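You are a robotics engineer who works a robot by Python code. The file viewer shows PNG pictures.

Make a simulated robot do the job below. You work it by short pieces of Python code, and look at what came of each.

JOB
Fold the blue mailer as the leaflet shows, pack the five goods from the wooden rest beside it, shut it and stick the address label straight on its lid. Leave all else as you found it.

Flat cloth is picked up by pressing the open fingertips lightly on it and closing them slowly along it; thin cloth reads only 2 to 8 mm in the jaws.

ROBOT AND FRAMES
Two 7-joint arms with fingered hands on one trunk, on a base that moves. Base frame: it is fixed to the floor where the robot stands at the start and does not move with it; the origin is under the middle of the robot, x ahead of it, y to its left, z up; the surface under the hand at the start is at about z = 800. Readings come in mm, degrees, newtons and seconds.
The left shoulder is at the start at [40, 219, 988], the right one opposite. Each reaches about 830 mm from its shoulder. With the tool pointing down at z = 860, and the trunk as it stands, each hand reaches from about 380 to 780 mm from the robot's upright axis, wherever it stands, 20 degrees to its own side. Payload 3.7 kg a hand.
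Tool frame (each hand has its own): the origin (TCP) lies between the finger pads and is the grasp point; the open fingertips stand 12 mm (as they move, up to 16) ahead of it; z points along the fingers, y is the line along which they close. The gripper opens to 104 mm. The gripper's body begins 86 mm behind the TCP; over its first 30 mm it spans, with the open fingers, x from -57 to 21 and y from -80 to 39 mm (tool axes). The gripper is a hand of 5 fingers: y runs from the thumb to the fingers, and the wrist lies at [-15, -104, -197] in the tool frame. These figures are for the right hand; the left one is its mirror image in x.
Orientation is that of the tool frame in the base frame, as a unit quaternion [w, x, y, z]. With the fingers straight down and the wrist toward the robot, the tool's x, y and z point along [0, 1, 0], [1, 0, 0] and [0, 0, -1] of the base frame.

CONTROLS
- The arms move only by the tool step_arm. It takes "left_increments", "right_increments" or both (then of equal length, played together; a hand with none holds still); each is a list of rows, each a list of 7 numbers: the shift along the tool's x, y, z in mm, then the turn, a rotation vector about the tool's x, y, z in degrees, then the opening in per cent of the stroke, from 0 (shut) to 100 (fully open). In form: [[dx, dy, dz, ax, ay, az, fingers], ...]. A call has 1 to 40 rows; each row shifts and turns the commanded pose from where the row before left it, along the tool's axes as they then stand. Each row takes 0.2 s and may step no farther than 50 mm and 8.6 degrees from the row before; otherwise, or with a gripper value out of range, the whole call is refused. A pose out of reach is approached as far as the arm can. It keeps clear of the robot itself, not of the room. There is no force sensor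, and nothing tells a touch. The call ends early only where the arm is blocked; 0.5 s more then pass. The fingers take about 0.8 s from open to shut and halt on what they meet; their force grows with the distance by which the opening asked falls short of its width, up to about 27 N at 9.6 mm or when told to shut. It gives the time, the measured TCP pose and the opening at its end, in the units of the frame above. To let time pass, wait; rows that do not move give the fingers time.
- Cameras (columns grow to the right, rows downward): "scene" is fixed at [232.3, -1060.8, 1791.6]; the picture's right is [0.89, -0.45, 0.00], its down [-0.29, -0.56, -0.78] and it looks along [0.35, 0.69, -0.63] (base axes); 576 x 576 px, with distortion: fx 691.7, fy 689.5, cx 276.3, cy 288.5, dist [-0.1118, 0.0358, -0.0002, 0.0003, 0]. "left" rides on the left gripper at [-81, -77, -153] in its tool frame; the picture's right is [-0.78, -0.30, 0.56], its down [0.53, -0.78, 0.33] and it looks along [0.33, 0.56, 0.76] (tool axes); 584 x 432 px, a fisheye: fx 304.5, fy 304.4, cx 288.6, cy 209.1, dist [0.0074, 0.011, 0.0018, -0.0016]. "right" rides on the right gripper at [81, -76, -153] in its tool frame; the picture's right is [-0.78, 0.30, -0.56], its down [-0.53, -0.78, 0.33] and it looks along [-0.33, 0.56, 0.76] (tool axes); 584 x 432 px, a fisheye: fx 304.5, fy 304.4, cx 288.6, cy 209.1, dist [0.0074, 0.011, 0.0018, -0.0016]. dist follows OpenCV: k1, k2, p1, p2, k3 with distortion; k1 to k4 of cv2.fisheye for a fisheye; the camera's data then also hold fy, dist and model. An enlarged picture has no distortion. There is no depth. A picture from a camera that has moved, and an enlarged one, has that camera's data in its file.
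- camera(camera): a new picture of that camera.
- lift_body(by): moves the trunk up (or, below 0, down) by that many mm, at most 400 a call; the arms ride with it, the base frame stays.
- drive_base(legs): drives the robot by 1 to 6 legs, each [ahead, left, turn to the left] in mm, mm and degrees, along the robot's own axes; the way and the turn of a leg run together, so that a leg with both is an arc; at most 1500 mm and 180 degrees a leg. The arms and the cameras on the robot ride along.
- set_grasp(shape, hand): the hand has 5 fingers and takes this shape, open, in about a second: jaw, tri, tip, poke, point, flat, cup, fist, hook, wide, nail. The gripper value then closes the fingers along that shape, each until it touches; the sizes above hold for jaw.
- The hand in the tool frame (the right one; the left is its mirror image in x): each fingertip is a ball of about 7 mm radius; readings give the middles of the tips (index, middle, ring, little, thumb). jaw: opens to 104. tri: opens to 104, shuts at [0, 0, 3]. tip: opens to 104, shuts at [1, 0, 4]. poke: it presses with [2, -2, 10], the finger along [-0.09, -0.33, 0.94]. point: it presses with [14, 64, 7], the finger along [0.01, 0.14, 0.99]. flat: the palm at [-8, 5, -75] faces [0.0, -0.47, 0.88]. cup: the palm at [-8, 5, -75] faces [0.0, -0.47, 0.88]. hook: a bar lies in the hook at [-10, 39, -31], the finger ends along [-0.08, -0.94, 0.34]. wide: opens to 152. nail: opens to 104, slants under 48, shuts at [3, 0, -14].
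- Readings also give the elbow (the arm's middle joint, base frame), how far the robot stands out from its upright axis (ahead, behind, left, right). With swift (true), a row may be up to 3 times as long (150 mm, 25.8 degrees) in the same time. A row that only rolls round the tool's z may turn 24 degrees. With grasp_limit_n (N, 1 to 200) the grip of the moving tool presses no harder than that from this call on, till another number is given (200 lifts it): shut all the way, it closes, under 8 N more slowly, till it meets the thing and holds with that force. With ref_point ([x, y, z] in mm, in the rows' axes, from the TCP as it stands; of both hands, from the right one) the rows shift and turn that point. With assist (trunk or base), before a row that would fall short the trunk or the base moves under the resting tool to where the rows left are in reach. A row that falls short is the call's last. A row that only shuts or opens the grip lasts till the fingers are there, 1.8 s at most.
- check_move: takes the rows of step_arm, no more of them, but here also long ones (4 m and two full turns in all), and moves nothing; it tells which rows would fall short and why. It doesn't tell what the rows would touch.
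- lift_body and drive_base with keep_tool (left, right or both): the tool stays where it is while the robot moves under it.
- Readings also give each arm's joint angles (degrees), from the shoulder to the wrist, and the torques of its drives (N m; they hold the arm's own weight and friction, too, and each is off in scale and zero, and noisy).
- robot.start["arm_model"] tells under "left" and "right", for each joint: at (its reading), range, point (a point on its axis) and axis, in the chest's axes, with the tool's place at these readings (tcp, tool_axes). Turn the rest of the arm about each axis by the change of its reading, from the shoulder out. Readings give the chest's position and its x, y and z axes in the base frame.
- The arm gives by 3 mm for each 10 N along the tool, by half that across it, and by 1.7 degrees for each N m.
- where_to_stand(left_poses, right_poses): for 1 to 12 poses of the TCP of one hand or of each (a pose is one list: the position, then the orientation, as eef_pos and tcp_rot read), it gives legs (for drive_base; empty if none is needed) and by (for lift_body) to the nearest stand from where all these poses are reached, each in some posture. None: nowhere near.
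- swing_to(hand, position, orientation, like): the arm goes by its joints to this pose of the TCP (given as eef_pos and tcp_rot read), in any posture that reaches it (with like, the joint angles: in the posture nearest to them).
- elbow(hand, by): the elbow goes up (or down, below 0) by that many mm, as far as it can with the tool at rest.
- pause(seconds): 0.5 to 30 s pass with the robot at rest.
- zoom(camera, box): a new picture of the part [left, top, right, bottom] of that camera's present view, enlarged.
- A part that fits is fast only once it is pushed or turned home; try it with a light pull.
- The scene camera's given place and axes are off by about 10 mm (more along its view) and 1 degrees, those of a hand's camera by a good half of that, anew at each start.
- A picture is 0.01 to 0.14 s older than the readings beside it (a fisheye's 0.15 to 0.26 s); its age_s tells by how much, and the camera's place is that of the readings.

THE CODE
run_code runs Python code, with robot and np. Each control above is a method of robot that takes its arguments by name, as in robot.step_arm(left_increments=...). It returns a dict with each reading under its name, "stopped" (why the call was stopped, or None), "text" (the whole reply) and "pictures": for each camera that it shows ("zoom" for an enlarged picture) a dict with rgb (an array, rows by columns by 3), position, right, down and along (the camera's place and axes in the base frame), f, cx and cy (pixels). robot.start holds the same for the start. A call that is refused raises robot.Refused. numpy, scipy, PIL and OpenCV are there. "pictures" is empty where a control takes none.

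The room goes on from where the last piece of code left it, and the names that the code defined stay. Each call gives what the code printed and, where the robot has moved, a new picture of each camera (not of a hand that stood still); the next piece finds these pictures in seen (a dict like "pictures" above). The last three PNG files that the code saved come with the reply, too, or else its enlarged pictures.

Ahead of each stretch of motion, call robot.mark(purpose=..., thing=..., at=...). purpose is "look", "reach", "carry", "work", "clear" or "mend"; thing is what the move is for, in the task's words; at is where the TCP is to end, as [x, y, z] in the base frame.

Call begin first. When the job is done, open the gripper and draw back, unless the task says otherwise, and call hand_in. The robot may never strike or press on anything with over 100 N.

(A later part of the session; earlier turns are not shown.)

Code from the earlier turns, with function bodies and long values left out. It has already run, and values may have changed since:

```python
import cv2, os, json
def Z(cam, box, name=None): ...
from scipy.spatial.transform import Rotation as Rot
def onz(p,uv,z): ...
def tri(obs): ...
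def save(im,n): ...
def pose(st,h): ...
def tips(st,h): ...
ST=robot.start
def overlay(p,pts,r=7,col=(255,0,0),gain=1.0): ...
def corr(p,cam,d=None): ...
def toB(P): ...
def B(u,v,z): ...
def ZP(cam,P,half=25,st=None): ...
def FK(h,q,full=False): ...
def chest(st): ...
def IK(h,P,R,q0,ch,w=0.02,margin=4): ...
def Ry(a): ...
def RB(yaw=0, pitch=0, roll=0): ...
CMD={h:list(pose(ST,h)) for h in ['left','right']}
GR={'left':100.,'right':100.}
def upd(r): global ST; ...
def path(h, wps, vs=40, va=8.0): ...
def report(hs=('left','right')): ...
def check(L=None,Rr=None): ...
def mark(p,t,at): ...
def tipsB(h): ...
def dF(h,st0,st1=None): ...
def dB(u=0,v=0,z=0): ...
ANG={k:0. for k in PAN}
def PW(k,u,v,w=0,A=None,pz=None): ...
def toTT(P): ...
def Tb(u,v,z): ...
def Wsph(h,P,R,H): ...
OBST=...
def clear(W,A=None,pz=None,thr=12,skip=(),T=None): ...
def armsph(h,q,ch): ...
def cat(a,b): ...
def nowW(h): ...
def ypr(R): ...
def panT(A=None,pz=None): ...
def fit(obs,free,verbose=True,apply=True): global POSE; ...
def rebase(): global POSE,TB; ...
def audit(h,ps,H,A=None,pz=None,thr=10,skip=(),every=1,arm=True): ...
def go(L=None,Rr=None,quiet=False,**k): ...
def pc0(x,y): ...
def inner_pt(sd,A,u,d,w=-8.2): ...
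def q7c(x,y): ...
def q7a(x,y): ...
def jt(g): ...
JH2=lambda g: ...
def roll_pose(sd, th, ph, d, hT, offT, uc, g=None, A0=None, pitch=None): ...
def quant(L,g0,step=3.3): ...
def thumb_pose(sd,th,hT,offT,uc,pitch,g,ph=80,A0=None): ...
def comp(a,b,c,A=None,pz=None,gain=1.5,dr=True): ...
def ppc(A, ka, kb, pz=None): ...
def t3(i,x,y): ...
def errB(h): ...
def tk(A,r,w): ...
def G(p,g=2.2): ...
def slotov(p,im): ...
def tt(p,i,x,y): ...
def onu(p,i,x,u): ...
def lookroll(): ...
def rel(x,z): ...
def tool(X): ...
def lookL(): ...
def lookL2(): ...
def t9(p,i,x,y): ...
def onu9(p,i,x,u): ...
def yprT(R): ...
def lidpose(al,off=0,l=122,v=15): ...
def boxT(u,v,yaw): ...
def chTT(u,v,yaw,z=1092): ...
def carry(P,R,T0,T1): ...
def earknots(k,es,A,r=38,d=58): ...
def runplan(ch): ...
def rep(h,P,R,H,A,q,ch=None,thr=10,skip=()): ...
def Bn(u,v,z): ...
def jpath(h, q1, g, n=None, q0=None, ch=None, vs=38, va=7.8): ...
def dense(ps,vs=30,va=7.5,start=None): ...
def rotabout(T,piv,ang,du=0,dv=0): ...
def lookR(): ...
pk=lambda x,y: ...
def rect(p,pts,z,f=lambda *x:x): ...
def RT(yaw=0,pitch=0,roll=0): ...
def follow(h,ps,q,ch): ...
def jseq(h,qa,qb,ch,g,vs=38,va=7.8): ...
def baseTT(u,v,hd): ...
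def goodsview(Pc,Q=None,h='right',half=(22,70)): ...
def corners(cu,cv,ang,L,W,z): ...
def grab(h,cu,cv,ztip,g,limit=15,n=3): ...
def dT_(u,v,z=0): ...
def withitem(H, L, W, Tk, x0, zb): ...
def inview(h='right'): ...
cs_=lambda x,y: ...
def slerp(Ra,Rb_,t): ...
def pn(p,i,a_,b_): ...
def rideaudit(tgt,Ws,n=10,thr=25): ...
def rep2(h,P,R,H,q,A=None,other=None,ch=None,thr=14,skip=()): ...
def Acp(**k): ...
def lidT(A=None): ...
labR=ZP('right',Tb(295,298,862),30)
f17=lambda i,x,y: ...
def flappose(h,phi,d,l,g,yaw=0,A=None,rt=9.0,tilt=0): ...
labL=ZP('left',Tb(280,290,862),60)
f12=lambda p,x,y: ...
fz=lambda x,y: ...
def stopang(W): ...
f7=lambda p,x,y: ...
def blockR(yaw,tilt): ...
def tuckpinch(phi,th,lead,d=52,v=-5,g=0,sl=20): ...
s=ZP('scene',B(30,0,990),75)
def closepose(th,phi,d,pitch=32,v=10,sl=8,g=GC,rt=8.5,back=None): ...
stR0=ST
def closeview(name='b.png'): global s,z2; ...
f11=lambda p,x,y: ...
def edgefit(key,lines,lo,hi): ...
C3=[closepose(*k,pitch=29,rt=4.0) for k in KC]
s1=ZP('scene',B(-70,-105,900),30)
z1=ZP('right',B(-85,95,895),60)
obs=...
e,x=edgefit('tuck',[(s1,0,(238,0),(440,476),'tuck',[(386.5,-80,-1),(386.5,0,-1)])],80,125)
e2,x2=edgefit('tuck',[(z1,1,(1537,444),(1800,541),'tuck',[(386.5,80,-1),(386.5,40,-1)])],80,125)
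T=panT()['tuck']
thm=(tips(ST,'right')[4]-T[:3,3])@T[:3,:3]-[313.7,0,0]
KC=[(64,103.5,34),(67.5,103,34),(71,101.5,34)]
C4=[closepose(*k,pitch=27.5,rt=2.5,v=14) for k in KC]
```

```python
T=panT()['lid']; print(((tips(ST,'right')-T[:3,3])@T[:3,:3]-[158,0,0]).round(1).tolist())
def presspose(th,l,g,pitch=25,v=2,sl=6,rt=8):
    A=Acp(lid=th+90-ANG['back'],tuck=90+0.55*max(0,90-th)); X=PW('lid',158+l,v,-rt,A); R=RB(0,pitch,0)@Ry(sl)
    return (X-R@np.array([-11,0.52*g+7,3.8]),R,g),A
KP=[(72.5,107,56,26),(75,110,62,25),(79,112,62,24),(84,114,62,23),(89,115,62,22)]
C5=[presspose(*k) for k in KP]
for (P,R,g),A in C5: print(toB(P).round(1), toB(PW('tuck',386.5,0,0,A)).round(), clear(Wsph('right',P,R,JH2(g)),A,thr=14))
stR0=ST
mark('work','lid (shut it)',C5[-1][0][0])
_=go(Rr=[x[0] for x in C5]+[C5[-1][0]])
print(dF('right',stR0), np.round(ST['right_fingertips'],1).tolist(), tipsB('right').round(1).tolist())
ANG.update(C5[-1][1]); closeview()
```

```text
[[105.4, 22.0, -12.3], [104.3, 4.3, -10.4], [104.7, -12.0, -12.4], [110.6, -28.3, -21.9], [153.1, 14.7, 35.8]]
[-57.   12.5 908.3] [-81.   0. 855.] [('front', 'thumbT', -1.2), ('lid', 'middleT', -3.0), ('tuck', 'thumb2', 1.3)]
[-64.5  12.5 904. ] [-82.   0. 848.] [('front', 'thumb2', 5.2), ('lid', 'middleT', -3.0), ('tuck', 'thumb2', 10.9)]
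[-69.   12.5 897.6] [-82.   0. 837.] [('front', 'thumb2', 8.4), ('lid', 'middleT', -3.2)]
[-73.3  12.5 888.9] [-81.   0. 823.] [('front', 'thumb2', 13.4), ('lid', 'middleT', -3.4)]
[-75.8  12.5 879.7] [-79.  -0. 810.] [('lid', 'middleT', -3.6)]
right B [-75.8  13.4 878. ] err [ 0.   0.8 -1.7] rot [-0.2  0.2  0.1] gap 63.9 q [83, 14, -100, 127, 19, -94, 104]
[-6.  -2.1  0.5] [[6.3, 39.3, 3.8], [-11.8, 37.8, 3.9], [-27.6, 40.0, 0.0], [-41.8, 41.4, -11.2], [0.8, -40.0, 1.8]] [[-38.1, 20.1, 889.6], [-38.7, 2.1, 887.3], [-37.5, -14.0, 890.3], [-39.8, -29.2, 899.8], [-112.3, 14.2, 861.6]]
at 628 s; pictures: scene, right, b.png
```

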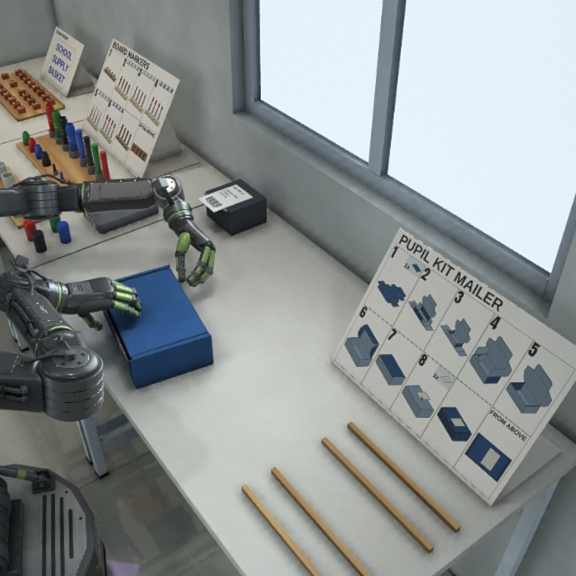

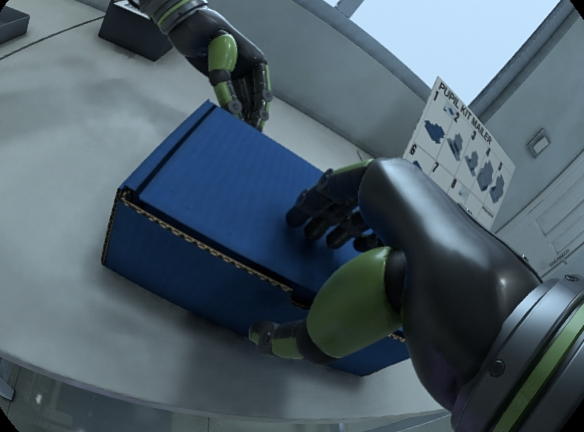

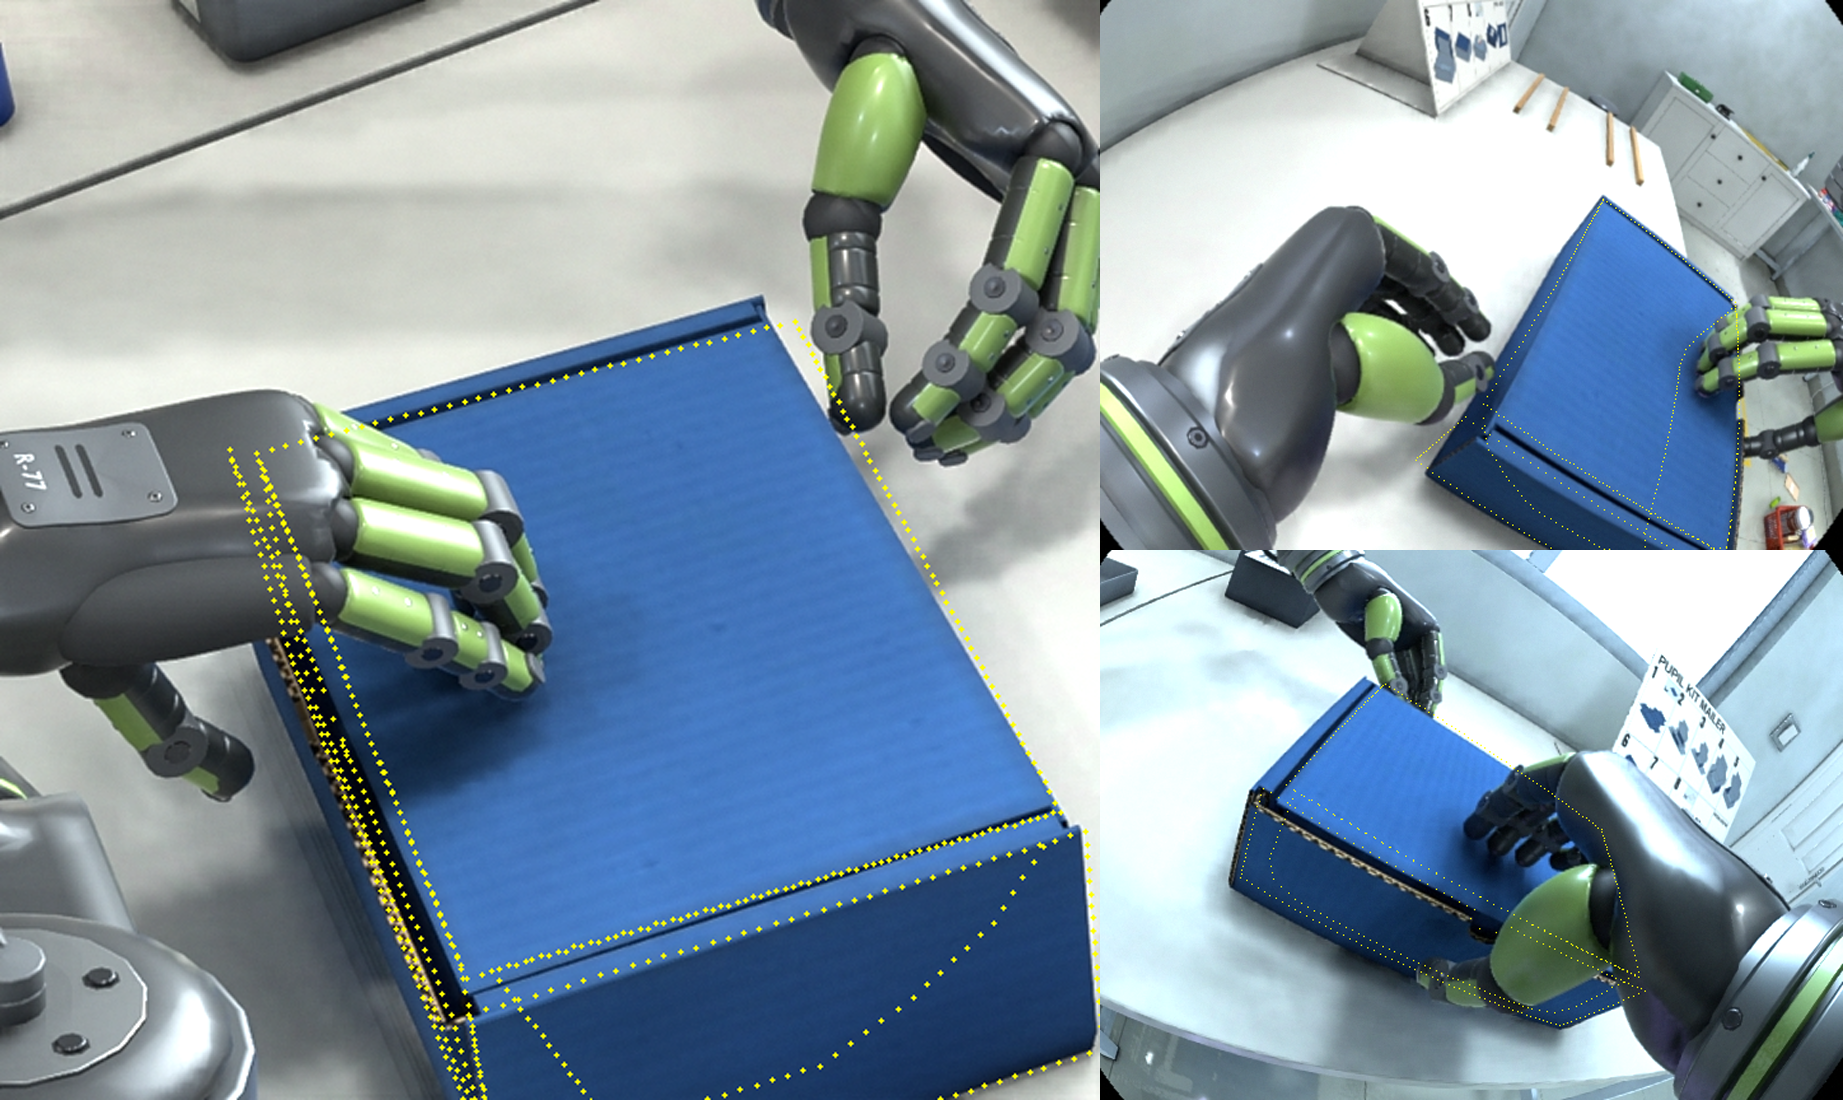

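```python
st1=ST
Pc_,Rc_=CMD['right']
mark('work','lid (press home)',Pc_+[0,0,-5])
_=go(Rr=path('right',[(Pc_+[0,0,-6],Rc_,62,2)]))
print(dF('right',st1), tipsB('right').round(1).tolist())
labS=ZP('scene',Tb(295,298,862),30)
ims=[cv2.resize(G(p,g_),(660,660),interpolation=cv2.INTER_CUBIC) for p,g_ in ((labS,1.0),(labR,1.2),(labL,1.2))]
save(np.hstack(ims),'b.png'); print([p['rgb'].shape for p in (labS,labR,labL)])
```

```text
right B [-77.   14.1 874.7] err [-1.2  1.6  1. ] rot [-0.2 -0.3 -0. ] gap 64.3 q [82, 14, -100, 127, 18, -94, 105]
[ 1.6  1.4 -4.9] [[-39.4, 20.8, 886.7], [-38.7, 4.0, 884.7], [-38.9, -13.3, 887.3], [-41.3, -28.6, 896.8], [-113.4, 15.0, 858.0]]
[(576, 576, 3), (584, 584, 3), (584, 584, 3)]
at 629 s; pictures: scene, b.png
```

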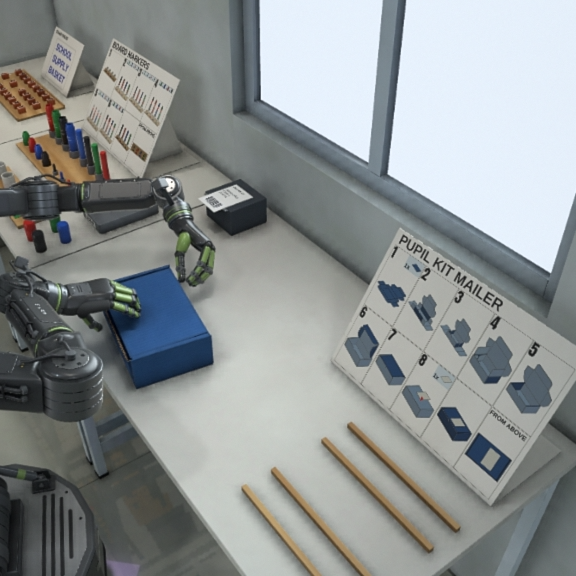

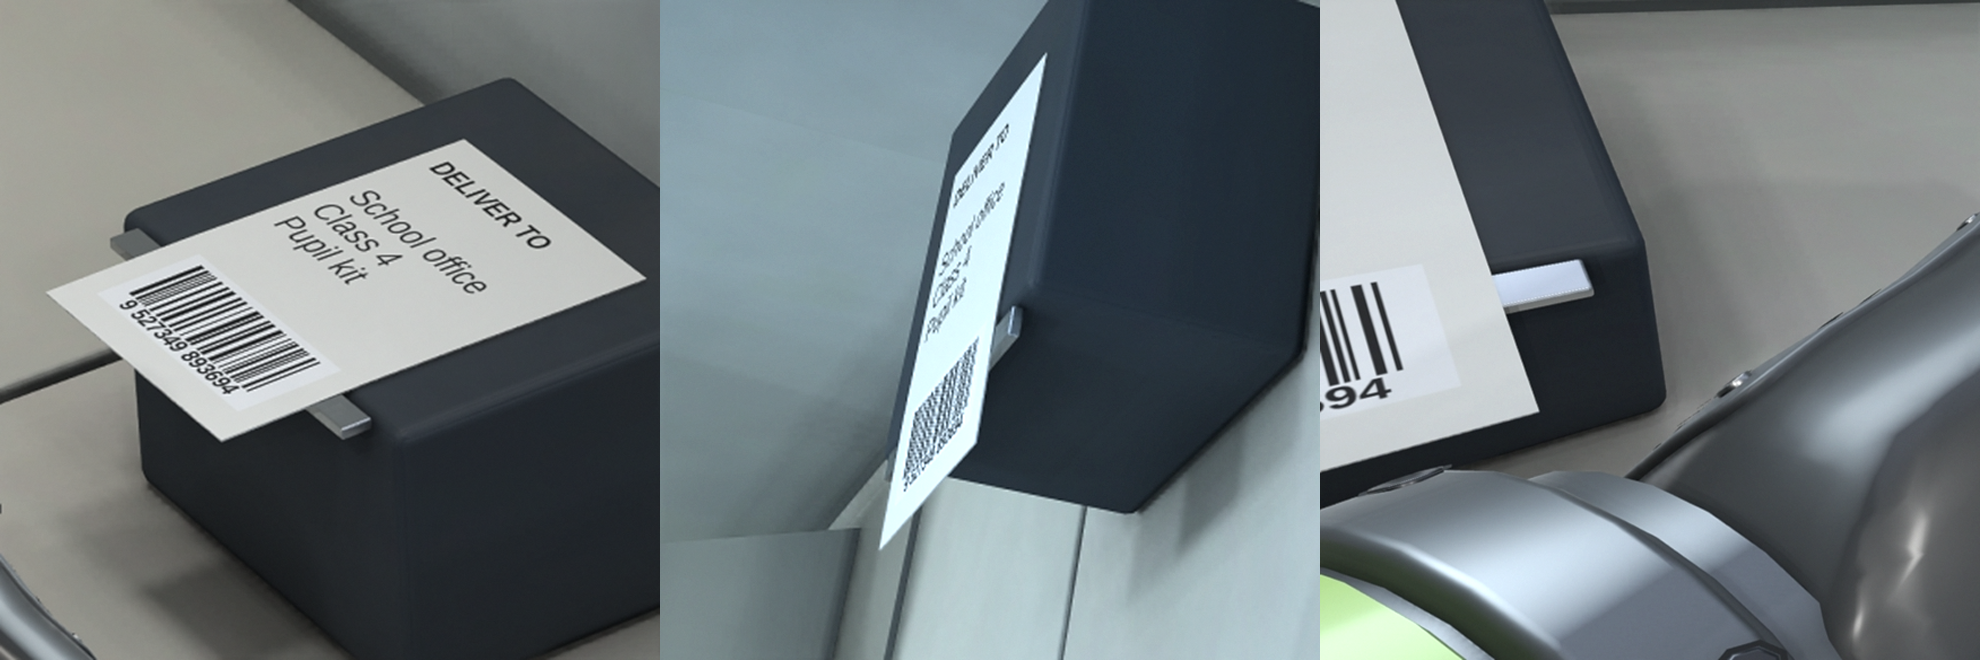

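```python
f6=lambda p,i,x,y:[(x-660*i+.5)*p['rgb'].shape[1]/660-.5,(y+.5)*p['rgb'].shape[0]/660-.5]
LC={}
for nm,o in {'FR':[(labS,f6(labS,0,221,441)),(labR,f6(labR,1,977,443)),(labL,f6(labL,2,1539,412))],'FL':[(labS,f6(labS,0,47,292)),(labR,f6(labR,1,880,549))],'BR':[(labS,f6(labS,0,646,279)),(labR,f6(labR,1,1047,53))],'BL':[(labS,f6(labS,0,464,140)),(labR,f6(labR,1,958,178))],'bar':[(labS,f6(labS,0,341,429)),(labR,f6(labR,1,1007,338)),(labL,f6(labL,2,1591,291))]}.items():
    X,e=tri(o); LC[nm]=X; print(nm,toTT(X),np.round(e,1))
z_=LC['FR'][2]
print(toTT(onz(labS,[f6(labS,0,*x) for x in [(47,292),(221,441),(646,279),(464,140)]],z_)))
lf=ZP('scene',Tb(330,-370,900),75); save(cv2.resize(G(lf,1.1),(1100,1100),interpolation=cv2.INTER_CUBIC),'c.png')
```

```text
FR [239.8 256.6 874.7] [1.9 1.4 0.6]
FL [241.2 334.3 874.3] [1.6 1.6]
BR [357.1 261.  873.4] [1.6 1.6]
BL [357.2 337.9 872.7] [1.9 1.9]
bar [263.4 245.  874.9] [2.4 1.8 0.8]
[[242.7 333.9 874.7]
 [242.2 257.7 874.7]
 [357.3 258.5 874.7]
 [357.3 334.5 874.7]]
at 629 s; pictures: c.png
```

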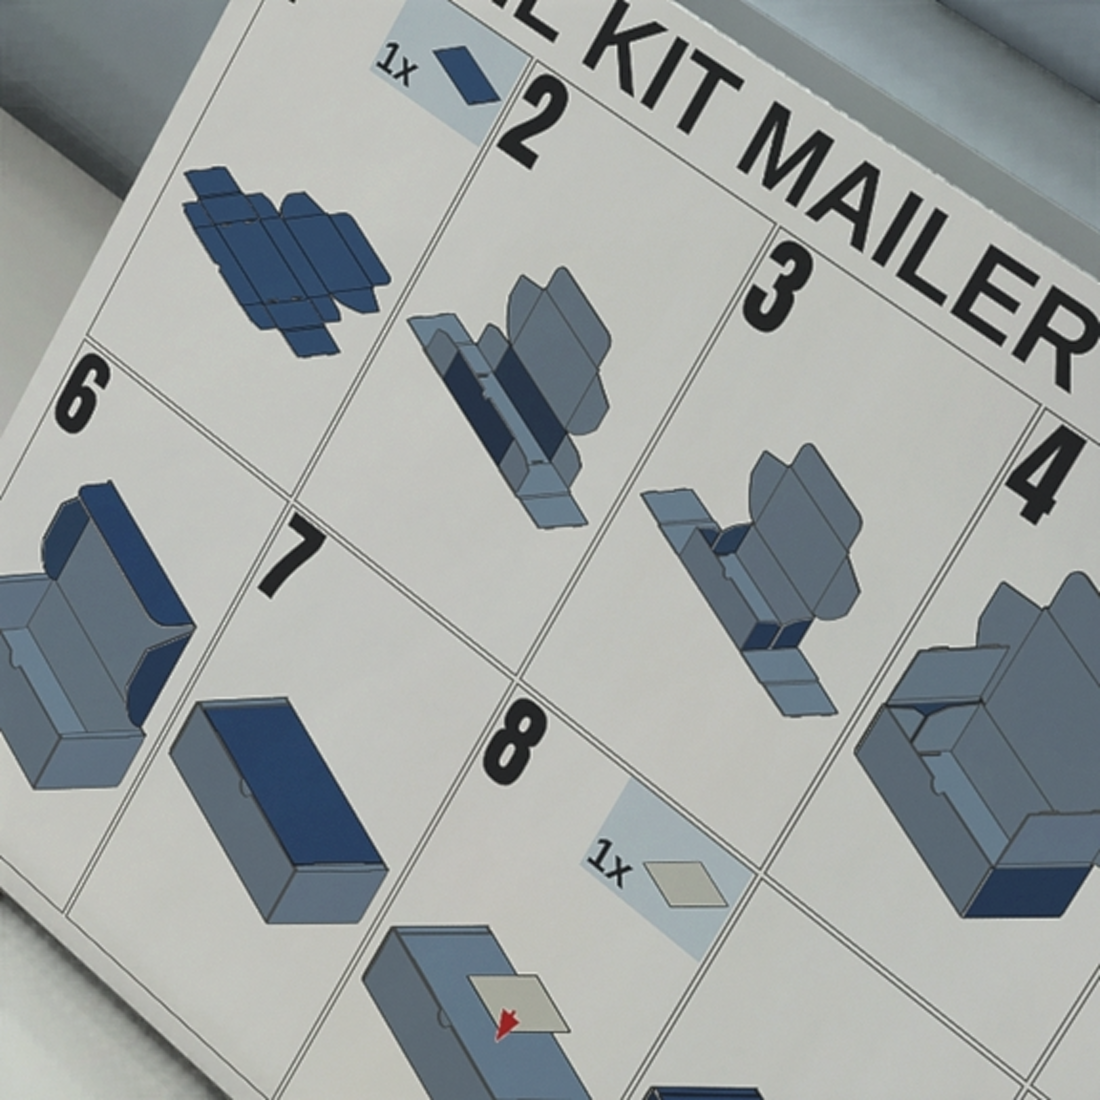

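```python
lf=corr(Z('scene',[415,385,525,495]),'scene')
# rectify the last panel
save(cv2.resize(G(lf,1.1),(1100,1100),interpolation=cv2.INTER_CUBIC),'c.png')
```

```text
at 629 s; pictures: c.png
```

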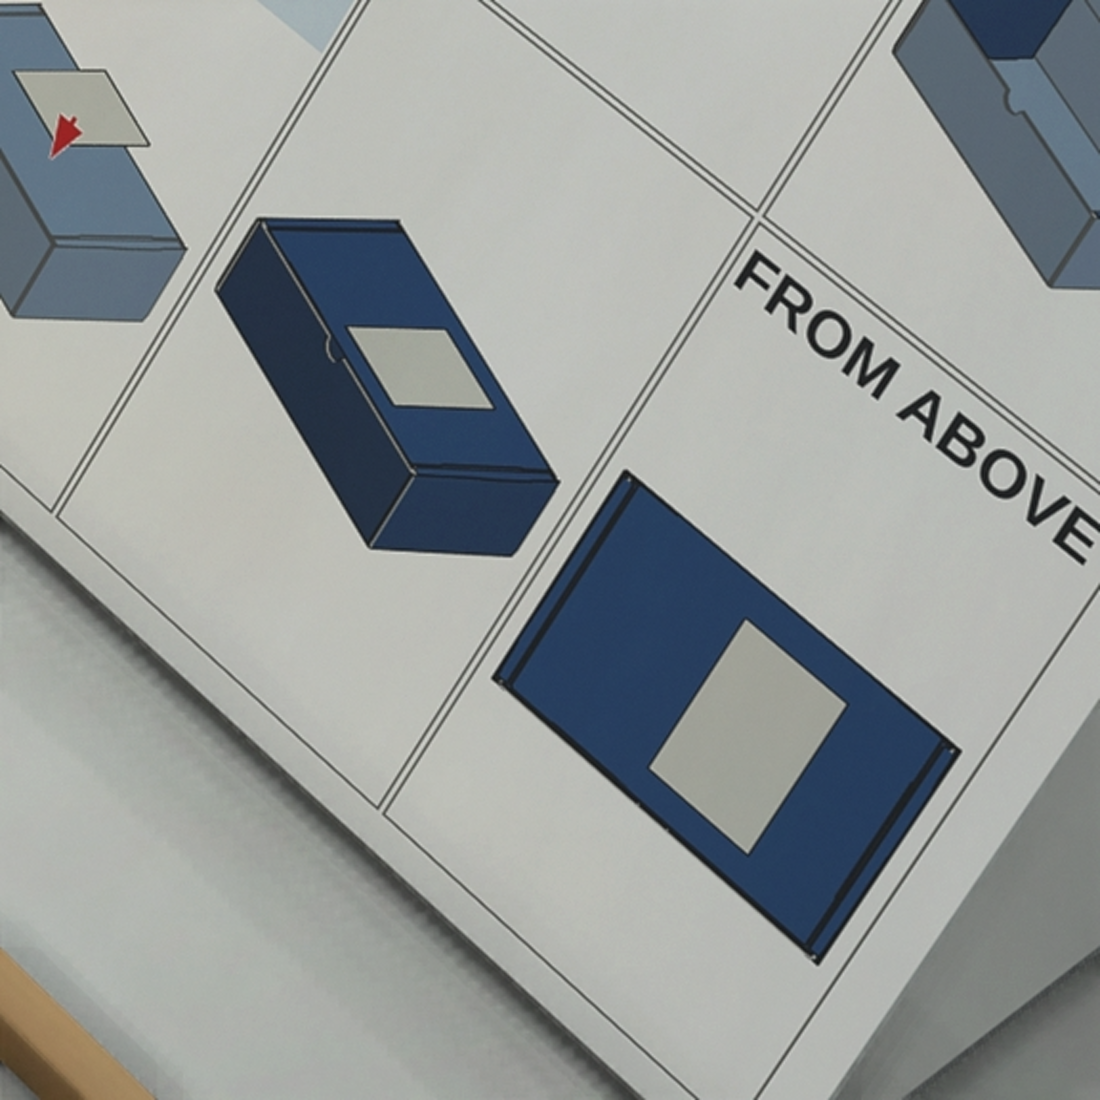

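```python
src=np.float32([(627,470),(961,750),(819,964),(493,678)]); dst=np.float32([(80.5,124.3),(80.5,-124.3),(-80.5,-124.3),(-80.5,124.3)])
Hm=cv2.getPerspectiveTransform(src,dst)
q_=cv2.perspectiveTransform(np.float32([[(746,618),(847,704),(748,855),(650,767)]]),Hm)[0]; print(q_.round(1), q_.mean(0))
print(cv2.perspectiveTransform(np.float32([[(639,804),(667,828)]]),Hm)[0])
im=cv2.resize(G(lf,1.2),(1100,1100),interpolation=cv2.INTER_CUBIC)
M=np.array([[0,-4,560],[-4,0,400],[0,0,1.]])@Hm
save(cv2.warpPerspective(im,M,(1120,800)),'c.png')
```

```text
[[ 56.8  18.2]
 [ 56.4 -57. ]
 [-57.9 -57.2]
 [-56.6  17.6]] [ -0.3 -19.6]
[[-79.5  11.2]
 [-79.2 -10. ]]
at 629 s; pictures: c.png
```

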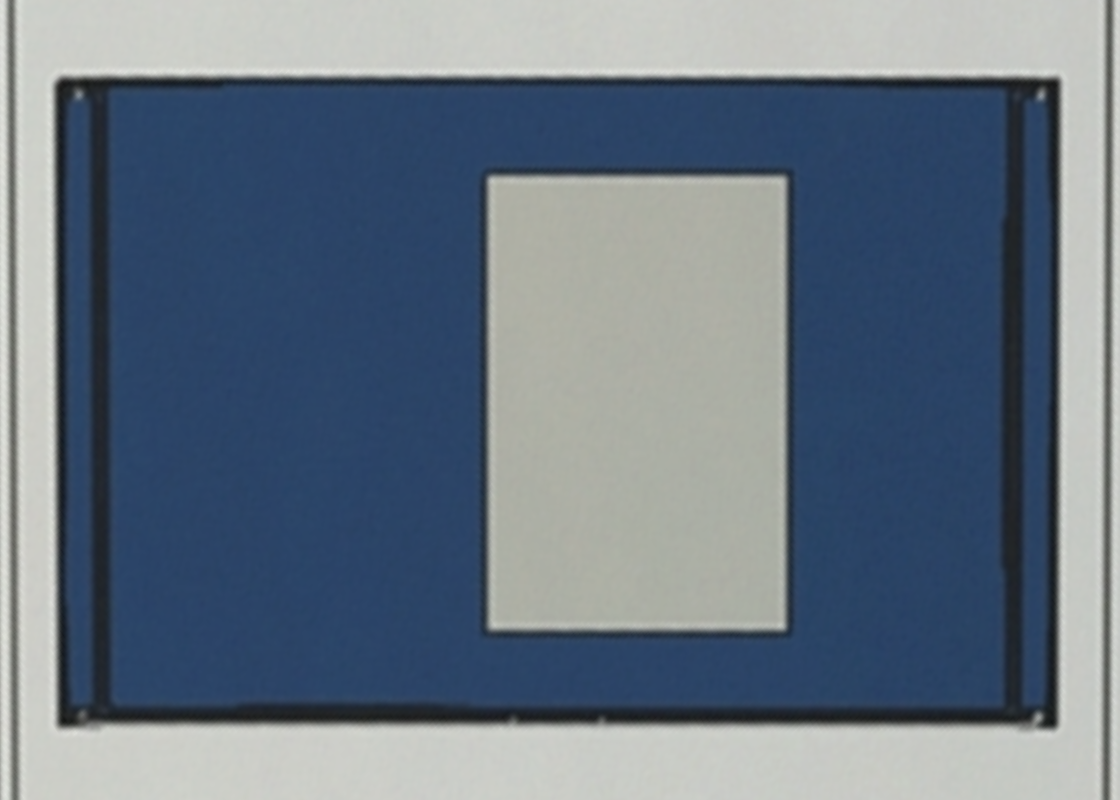

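```python
OBST['disp']=((272,400),(236,360),874); OBST['bar']=((264,272),(244,350),874); OBST['label']=((241,357),(257,335),874.5)
ANG.update(lid=89.4,tuck=88,back=91.6)
qL=np.array(ST['left_joint angles']); ch=chest(ST)
Rl=CMD['left'][1]; Pl=CMD['left'][0]; print(toTT(Pl), yprT(Rl))
Rlab=RT(0.4,63,0); Plab=Tb(254,298,874.5); Ppre=Plab+dT_(-32,0,2)
print(np.degrees(Rot.from_matrix(Rl.T@Rlab).magnitude()))
Ll=quant(path('left',[(Pl+dB(16,16,22),slerp(Rl,Rlab,.06),3,1),(Tb(110,170,925),slerp(Rl,Rlab,.35),10),(Tb(160,250,920),slerp(Rl,Rlab,.72),22),(Tb(195,292,885),Rlab,28),(Ppre,Rlab,28)],vs=45,va=8.4),3)
audit('left',Ll+[(Plab,Rlab,28)],JH2,thr=22)
check(L=Ll+[(Plab,Rlab,28)])
```

```text
[ 61.6  80.1 867. ] [-52, 0, -57]
111.44243347998326
0 ik 0 [59, 42, -50, 62, 118, -66, -7] [('back', 'thumbT', 17.5), ('lid', 'thumbT', 17.5), ('fL', 'thumbT', 21.4), ('oL', 'thumb2', 19.8), ('sL', 'thumb2', 21.7), ('iL', 'thumb2', 21.7)]
1 ik 0 [57, 48, -49, 72, 114, -58, -2] [('oL', 'thumbT', 20.5)]
2 ik 0 [56, 54, -49, 80, 109, -51, 2] []
3 ik 0 [55, 59, -50, 87, 103, -44, 8] []
4 ik 0 [54, 64, -50, 94, 94, -38, 16] []
5 ik 0 [52, 67, -50, 99, 80, -32, 27] []
6 ik 0 [46, 69, -46, 103, 61, -29, 41] []
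7 ik 0 [38, 68, -39, 106, 41, -30, 54] []
8 ik 0 [29, 66, -30, 108, 24, -33, 62] []
9 ik 0 [22, 62, -23, 109, 9, -36, 67] []
10 ik 0 [17, 55, -19, 108, -6, -37, 70] []
11 ik 0 [14, 48, -15, 106, -21, -38, 72] [('caps', 'forearm', 4.6)]
12 ik 0 [12, 41, -12, 103, -36, -37, 76] [('caps', 'forearm', -13.1), ('table', 'forearm', 19.7)]
13 ik 0 [11, 34, -11, 98, -55, -36, 84] [('caps', 'forearm', -4.0), ('table', 'forearm', -1.1)]
14 ik 0 [15, 33, -11, 90, -58, -32, 88] [('caps', 'forearm', -10.3), ('table', 'forearm', -4.3), ('label', 'indexT', 11.1)]
15 ik 0 [21, 32, -11, 82, -62, -28, 92] [('disp', 'indexT', 9.5), ('caps', 'forearm', -11.4), ('table', 'forearm', -3.5), ('bar', 'thumbT', 7.6), ('label', 'thumb2', -7.8)]
every row is in reach
left fingertips at the last pose, as now bent (base frame): [[748.0, 314.0, 881.0], [745.0, 331.0, 881.0], [739.0, 347.0, 884.0], [727.0, 359.0, 891.0], [737.0, 318.0, 864.0]]
at 629 s; pictures: scene
```

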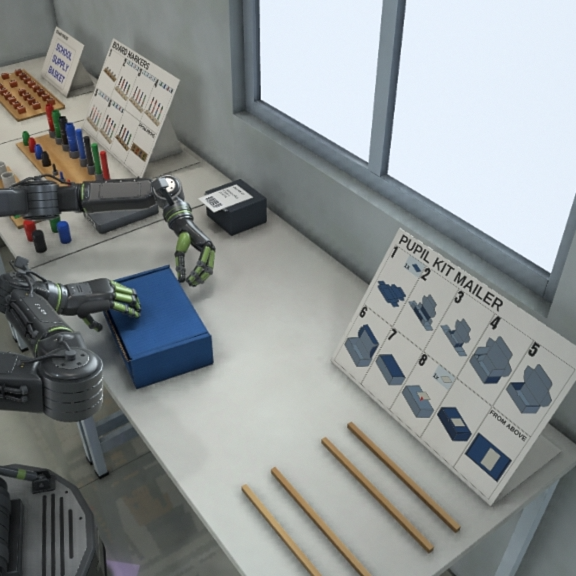

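```python
print(toTT(np.array(ST['left_elbow'])) if 'left_elbow' in ST else [k for k in ST if 'elbow' in k])
def elb(h,q): p,r,pts,axs=FK(h,q,True); return pts[3]@ch[1].T+ch[0]
for pitch in (63,56):
  for yaw in (0.4,):
    R=RT(yaw,pitch,0)
    for q0 in ([21,32,-11,82,-62,-28,92],[45,40,-45,85,-30,-35,90],[65,42,-65,85,-15,-40,95],[85,38,-90,85,0,-45,100],[100,30,-110,85,10,-45,105]):
        q,e=IK('left',Plab,R,np.array(q0,float),ch); W=cat(Wsph('left',Plab,R,JH2(28)),armsph('left',q,ch))
        print(pitch,round(e),q.round().astype(int).tolist(),toTT(elb('left',q)).round(),clear(W,thr=45,skip=('disp','bar','label')))
```

```text
[-124.2  414.3  966.4]
63 0 [21, 32, -11, 82, -62, -28, 92] [-233.  438.  847.] [('caps', 'forearm', -11.8), ('table', 'forearm', -3.2)]
63 0 [32, 48, -42, 82, -55, -45, 109] [-196.  493.  914.] [('caps', 'forearm', -4.2), ('table', 'wrist6', 25.9)]
63 0 [48, 55, -69, 82, -47, -55, 120] [-169.  505.  967.] [('caps', 'forearm', 24.7), ('table', 'wrist6', 25.9)]
63 0 [67, 56, -99, 82, -40, -63, 130] [-144.  498. 1016.] [('table', 'wrist6', 25.9)]
63 0 [82, 53, -121, 82, -33, -69, 138] [-125.  481. 1053.] [('table', 'wrist6', 25.9)]
56 0 [24, 38, -18, 85, -41, -34, 79] [-219.  461.  869.] [('caps', 'forearm', -23.5), ('table', 'upper', 12.2)]
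56 0 [33, 50, -41, 85, -40, -44, 97] [-193.  498.  923.] [('caps', 'forearm', 9.6), ('table', 'thumbT', 44.9)]
56 0 [49, 57, -67, 85, -36, -51, 110] [-169.  511.  975.] [('caps', 'forearm', 39.7), ('table', 'thumbT', 44.9)]
56 0 [69, 58, -96, 85, -31, -58, 122] [-147.  507. 1025.] [('table', 'thumbT', 44.9)]
56 0 [84, 56, -119, 85, -26, -62, 132] [-131.  492. 1063.] [('table', 'thumbT', 44.9)]
at 629 s; pictures: none, as the robot has not moved
```

```python
Rlab=RT(0.4,60,0); Ppre=Plab+dT_(-36,0,4)
Plift=Pl+dB(22,30,42); q1,e=IK('left',Plift,Rl,qL,ch)
for q0 in ([69,57,-98,90,-37,-61,127],[55,57,-75,90,-42,-55,118]):
    q2,e=IK('left',Ppre,Rlab,np.array(q0,float),ch); print(q1.round(),q2.round(),e)
    for t in np.linspace(0,1,11):
        q=q1+(q2-q1)*t; p,r=FK('left',q); P=ch[1]@p+ch[0]; R=ch[1]@r
        W=cat(Wsph('left',P,R,JH2(3)),armsph('left',q,ch))
        print('  ',toTT(P).round(),yprT(R),toTT(elb('left',q)).round(),clear(W,thr=30))
print('cartesian with high elbow')
q=IK('left',Plift,Rl,np.array([85,38,-90,70,100,-50,10.]),ch)[0]
for P,R,g in Ll[1:]:
    q,e=IK('left',P,R,q,ch); W=cat(Wsph('left',P,R,JH2(g)),armsph('left',q,ch)); print(q.round().astype(int).tolist(),toTT(elb('left',q)).round(),clear(W,thr=30))
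```

```text
[ 65.  37. -49.  49. 121. -78. -11.] [ 68.  61. -99.  93. -36. -66. 124.] 0.0013309204063520724
   [ 89. 105. 909.] [-52, 0, -57] [-111.  405.  993.] []
   [ 95. 136. 851.] [-28, -22, -43] [-113.  417.  996.] [('oL', 'thumbT', 27.5), ('table', 'littleT', 19.6)]
   [109. 179. 804.] [-16, -28, -26] [-115.  429.  999.] [('table', 'ring2', -8.2)]
   [130. 229. 774.] [-7, -26, -10] [-119.  440. 1003.] [('table', 'thumb1', -8.9)]
   [156. 278. 760.] [1, -17, 3] [-123.  452. 1006.] [('table', 'thumb1', -9.3), ('label', 'middle1', 24.7)]
   [183. 320. 763.] [10, -4, 11] [-127.  464. 1009.] [('table', 'thumb1', -9.3), ('label', 'index1', 12.1)]
   [209. 349. 780.] [16, 11, 14] [-132.  476. 1012.] [('table', 'thumb1', -9.0), ('bar', 'index1', 24.9), ('label', 'index1', 2.2)]
   [229. 361. 805.] [20, 26, 12] [-137.  487. 1015.] [('disp', 'index2', 21.5), ('table', 'thumbT', -7.3), ('bar', 'index2', 13.8), ('label', 'index1', -0.8)]
   [240. 355. 833.] [18, 40, 8] [-143.  498. 1019.] [('disp', 'indexT', 14.5), ('table', 'thumbT', 17.0), ('bar', 'indexT', 6.6), ('label', 'index1', -3.2)]
   [237. 332. 859.] [11, 51, 4] [-150.  510. 1022.] [('disp', 'indexT', 18.4), ('bar', 'indexT', 10.4), ('label', 'index3', -7.8)]
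   [218. 298. 878.] [0, 60, 0] [-157.  521. 1026.] [('label', 'indexT', 10.5)]
[ 65.  37. -49.  49. 121. -78. -11.] [ 51.  61. -76.  93. -40. -61. 117.] 0.0013815173356743246
   [ 89. 105. 909.] [-52, 0, -57] [-111.  405.  993.] []
   [ 96. 137. 847.] [-28, -21, -44] [-115.  418.  990.] [('oL', 'thumbT', 29.1), ('table', 'littleT', 15.7)]
   [110. 179. 797.] [-16, -27, -28] [-120.  431.  988.] [('table', 'little1', -8.5)]
   [130. 228. 763.] [-7, -25, -13] [-126.  444.  986.] [('table', 'thumb1', -9.2)]
   [155. 275. 746.] [1, -17, -1] [-132.  457.  984.] [('table', 'thumb1', -9.8), ('label', 'middle1', 26.0)]
   [181. 317. 746.] [8, -5, 7] [-138.  469.  984.] [('table', 'thumb0', -11.5), ('label', 'index1', 14.6)]
   [206. 346. 761.] [14, 9, 10] [-145.  481.  984.] [('table', 'thumb1', -9.7), ('bar', 'index1', 27.9), ('label', 'index1', 5.0)]
   [226. 358. 787.] [17, 24, 9] [-152.  493.  984.] [('disp', 'index2', 24.8), ('table', 'thumb1', -8.9), ('bar', 'index2', 16.8), ('label', 'index1', 2.0)]
   [237. 354. 818.] [16, 38, 6] [-160.  505.  985.] [('disp', 'indexT', 17.5), ('table', 'thumbT', 2.3), ('bar', 'indexT', 9.5), ('label', 'index1', -1.7)]
   [235. 332. 851.] [10, 50, 3] [-167.  516.  987.] [('disp', 'indexT', 20.2), ('bar', 'indexT', 12.2), ('label', 'index3', -7.8)]
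   [218. 298. 878.] [0, 60, 0] [-175.  527.  990.] [('label', 'indexT', 10.5)]
cartesian with high elbow
[67, 52, -67, 72, 127, -51, -7] [-130.  476. 1018.] [('back', 'thumbT', 23.6), ('eBL', 'thumbT', 24.6), ('lid', 'thumbT', 24.7), ('fL', 'thumbT', 26.6), ('oL', 'thumbT', 20.5), ('sL', 'thumbT', 23.5), ('iL', 'thumbT', 23.7)]
[68, 58, -69, 80, 122, -43, -3] [-144.  504. 1030.] []
[69, 63, -71, 87, 114, -36, 4] [-158.  527. 1042.] []
[70, 68, -73, 94, 103, -29, 14] [-172.  546. 1053.] []
[69, 71, -74, 99, 84, -24, 29] [-183.  558. 1056.] []
[63, 73, -68, 103, 59, -23, 49] [-194.  566. 1048.] []
[53, 73, -59, 106, 35, -25, 66] [-202.  571. 1036.] []
[44, 72, -51, 108, 16, -30, 79] [-209.  573. 1022.] []
[37, 71, -46, 109, 0, -35, 88] [-214.  572. 1008.] []
[32, 67, -44, 108, -15, -40, 94] [-216.  565.  987.] []
[29, 64, -42, 106, -27, -46, 98] [-217.  555.  966.] []
[27, 59, -42, 103, -39, -51, 101] [-218.  542.  944.] [('caps', 'forearm', 25.4)]
[26, 55, -43, 98, -50, -55, 105] [-217.  526.  925.] [('caps', 'forearm', 3.2)]
[29, 52, -43, 90, -52, -51, 108] [-208.  514.  921.] [('caps', 'forearm', -1.6), ('table', 'wrist6', 27.9), ('bar', 'middleT', 24.9), ('label', 'indexT', 11.1)]
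at 629 s; pictures: none, as the robot has not moved
```

```python
Phi=Tb(190,294,935)
Ll=quant(path('left',[(Pl+dB(16,16,24),slerp(Rl,Rlab,.06),3,1),(Tb(105,165,935),slerp(Rl,Rlab,.35),10),(Tb(155,245,950),slerp(Rl,Rlab,.72),22),(Phi,Rlab,28)],vs=45,va=8.4),3)
q=qL
for P,R,g in Ll:
    q,e=IK('left',P,R,q,ch); W=cat(Wsph('left',P,R,JH2(g)),armsph('left',q,ch)); print(q.round().astype(int).tolist(),toTT(elb('left',q)).round(),clear(W,thr=35))
mark('reach','address label',Plab)
_=go(L=Ll[:8]); print(toTT(np.array(ST['left_elbow'])))
```

```text
[60, 42, -50, 62, 118, -66, -6] [-124.  431.  979.] [('back', 'thumbT', 18.1), ('eBL', 'thumb2', 24.5), ('lid', 'thumbT', 18.1), ('fL', 'thumbT', 22.0), ('oL', 'thumb2', 21.0), ('sL', 'thumbT', 22.3), ('iL', 'thumbT', 22.3)]
[58, 48, -49, 72, 114, -59, -1] [-135.  465.  986.] [('back', 'thumbT', 24.9), ('eBL', 'thumbT', 26.0), ('lid', 'thumbT', 25.6), ('fL', 'thumbT', 27.4), ('oL', 'thumbT', 22.1), ('sL', 'thumbT', 24.7), ('iL', 'thumbT', 24.7)]
[57, 54, -50, 81, 109, -52, 4] [-148.  493.  996.] [('oL', 'thumbT', 32.2), ('sL', 'thumbT', 34.4)]
[56, 59, -50, 88, 102, -45, 11] [-160.  517. 1007.] []
[56, 64, -51, 95, 92, -40, 19] [-173.  538. 1019.] []
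[54, 67, -51, 100, 79, -35, 29] [-184.  551. 1024.] []
[51, 69, -48, 104, 63, -33, 42] [-194.  560. 1024.] []
[45, 70, -44, 107, 46, -34, 54] [-202.  566. 1018.] []
[39, 70, -39, 110, 30, -36, 63] [-208.  568. 1009.] []
[34, 68, -34, 111, 15, -40, 71] [-213.  567.  996.] []
[29, 65, -31, 112, 1, -43, 76] [-217.  561.  976.] []
[25, 61, -29, 111, -12, -47, 79] [-221.  552.  956.] []
[23, 57, -28, 109, -24, -49, 83] [-224.  541.  935.] []
[22, 53, -28, 106, -36, -52, 86] [-226.  527.  916.] [('caps', 'forearm', 19.5)]
left B [141.1 229.7 944.6] err [0.9 2.2 0.6] rot [ 0.1 -0.1 -0.1] gap 14.8 q [51, 72, -51, 107, 45, -32, 56]
[-200.9  567.4 1030.7]
at 631 s; pictures: scene, left
```

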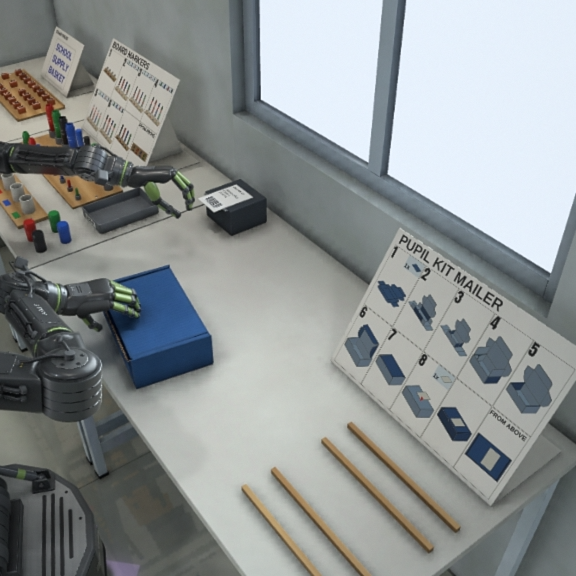

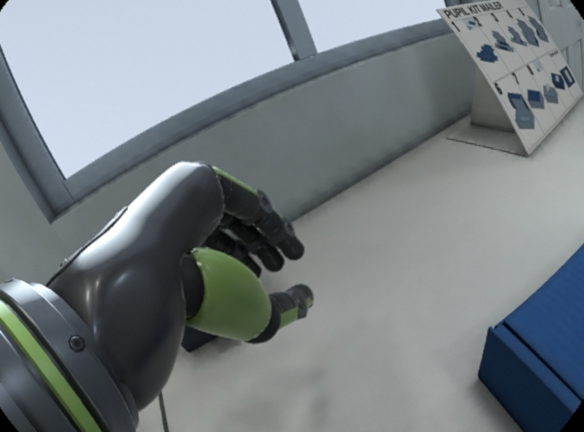

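```python
r=upd(robot.elbow(hand='left',by=90)); print(r['stopped'],toTT(np.array(ST['left_elbow']))); report(['left'])
Ll2=quant(path('left',[(Tb(178,278,925),slerp(CMD['left'][1],Rlab,.7),26),(Tb(205,296,888),Rlab,30),(Ppre,Rlab,30)],vs=40,va=8.4),GR['left'])
q=np.array(ST['left_joint angles']); ok=True
for P,R,g in Ll2:
    q,e=IK('left',P,R,q,ch); W=cat(Wsph('left',P,R,JH2(g)),armsph('left',q,ch)); cl=clear(W,thr=35); print(q.round().astype(int).tolist(),toTT(elb('left',q)).round(),cl)
    if any(x[2]<22 and x[1] in('forearm','upper','wrist6') for x in cl): ok=False
if ok:
    _=go(L=Ll2); print(toTT(np.array(ST['left_elbow'])))
    z2=ZP('left',Tb(255,296,874),60); s=ZP('scene',Tb(255,296,874),26)
    ims=[cv2.resize(overlay(p,tips(ST,'left'),gain=g_),(900,900),interpolation=cv2.INTER_CUBIC) for p,g_ in ((s,1.0),(z2,1.3))]; save(np.hstack(ims),'b.png')
```

```text
None [-190.3  568.3 1116.4]
left B [142.6 228.2 943.6] err [ 2.4  0.7 -0.4] rot [ 0.1  0.1 -0.2] gap 14.8 q [108, 73, -120, 107, 28, -21, 89]
[101, 75, -114, 109, 9, -29, 102] [-194.  570. 1104.] []
[96, 74, -112, 110, -4, -37, 110] [-193.  570. 1096.] []
[92, 73, -112, 110, -14, -46, 115] [-188.  565. 1089.] []
[88, 71, -112, 109, -22, -55, 119] [-180.  558. 1082.] []
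[83, 67, -113, 104, -28, -63, 124] [-165.  540. 1069.] []
[79, 62, -113, 97, -32, -71, 127] [-150.  519. 1053.] [('label', 'indexT', 27.8)]
[78, 60, -113, 93, -33, -70, 129] [-145.  512. 1049.] [('disp', 'middleT', 34.8), ('bar', 'middleT', 28.1), ('label', 'indexT', 13.6)]
left B [206.3 326.6 877. ] err [ 2.2 -1.1 -1.5] rot [-0.2  0.2  0.1] gap 30.6 q [76, 60, -110, 93, -33, -69, 128]
[-147.4  511.4 1044.6]
at 635 s; pictures: scene, left, b.png
```

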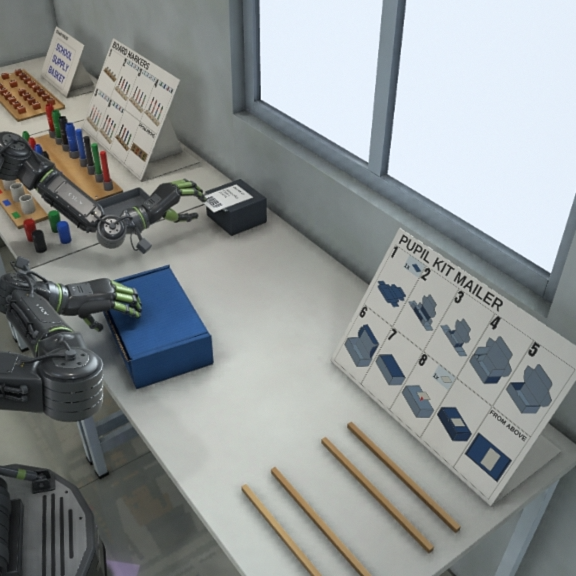

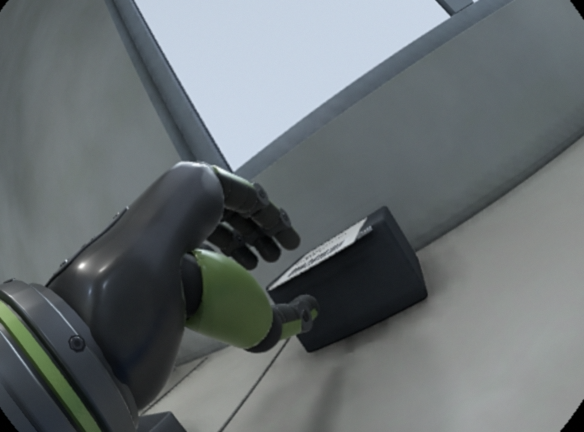

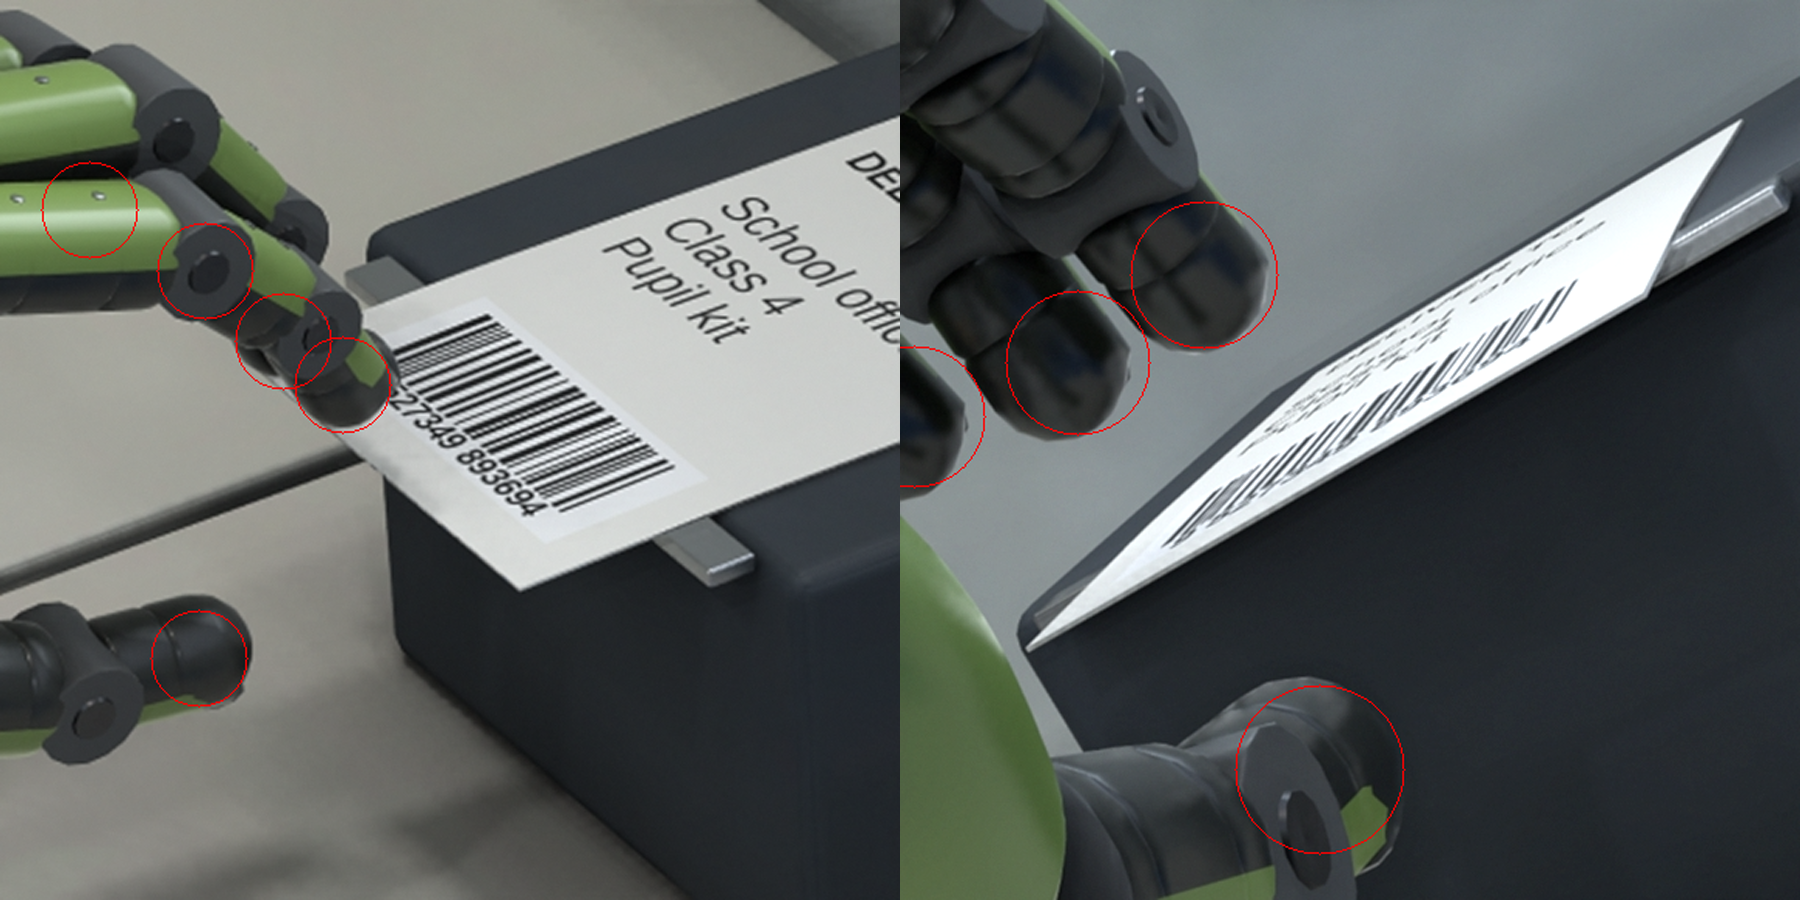

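```python
for nm,o in {'FR':[(s,t9(s,0,520,589)),(z2,t9(z2,1,1648,294))],'FL':[(labS,f6(labS,0,47,292)),(z2,t9(z2,1,1028,650))],'BR':[(labS,f6(labS,0,646,279)),(z2,t9(z2,1,1743,121))],'bar':[(s,t9(s,0,707,573)),(z2,t9(z2,1,1778,185))]}.items():
    X,e=tri(o); LC[nm]=X; print(nm,toTT(X),np.round(e,1))
print(toTT(tips(ST,'left')).round(1).tolist(), toTT(pose(ST,'left')[0]), toTT(CMD['left'][0]))
```

```text
FR [243.7 259.1 872.1] [1.3 1.3]
FL [244.5 335.4 872. ] [1.4 1.4]
BR [358.  258.6 872.9] [1.3 1.3]
bar [267.3 246.9 872.3] [1.3 1.3]
[[234.8, 291.2, 894.4], [234.6, 307.2, 893.8], [232.2, 324.4, 897.9], [221.7, 338.4, 904.7], [210.7, 296.3, 854.7]] [219.9 296.5 877. ] [218.  298.  878.5]
at 635 s; pictures: none, as the robot has not moved
```

```python
Pg=Tb(254,297.5,875.5)
_=go(L=path('left',[(Pg,Rlab,30,2)]))
print(toTT(tips(ST,'left')).round(1).tolist()); stL0=ST
_=go(L=path('left',[(Pg,Rlab,0,1),(Pg,Rlab,0,2)]),grasp_limit_n=12)
print(toTT(tips(ST,'left')).round(1).tolist(), dF('left',stL0))
z2=ZP('left',Tb(270,296,874),70); s=ZP('scene',Tb(290,296,874),32)
ims=[cv2.resize(overlay(p,tips(ST,'left'),gain=g_),(900,900),interpolation=cv2.INTER_CUBIC) for p,g_ in ((s,1.0),(z2,1.3))]; save(np.hstack(ims),'b.png')
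```

```text
left B [240.3 335.2 877.4] err [0.8 0.7 1.9] rot [-0.2  0.3  0.2] gap 30.7 q [77, 56, -110, 84, -32, -64, 131]
[[269.9, 292.7, 894.8], [269.6, 308.7, 894.2], [267.2, 325.9, 898.2], [256.6, 339.9, 905.1], [245.6, 297.8, 855.2]]
left B [241.5 335.7 879.7] err [2.1 1.1 4.2] rot [ 0.1 -0.1  0.2] gap 2.1 q [77, 56, -110, 84, -33, -64, 131]
[[262.2, 292.4, 883.3], [263.0, 309.7, 883.7], [259.6, 325.3, 884.0], [245.8, 340.9, 888.3], [255.1, 296.9, 873.4]] [ 1.2 -0.3 -5.5]
at 638 s; pictures: scene, left, b.png
```

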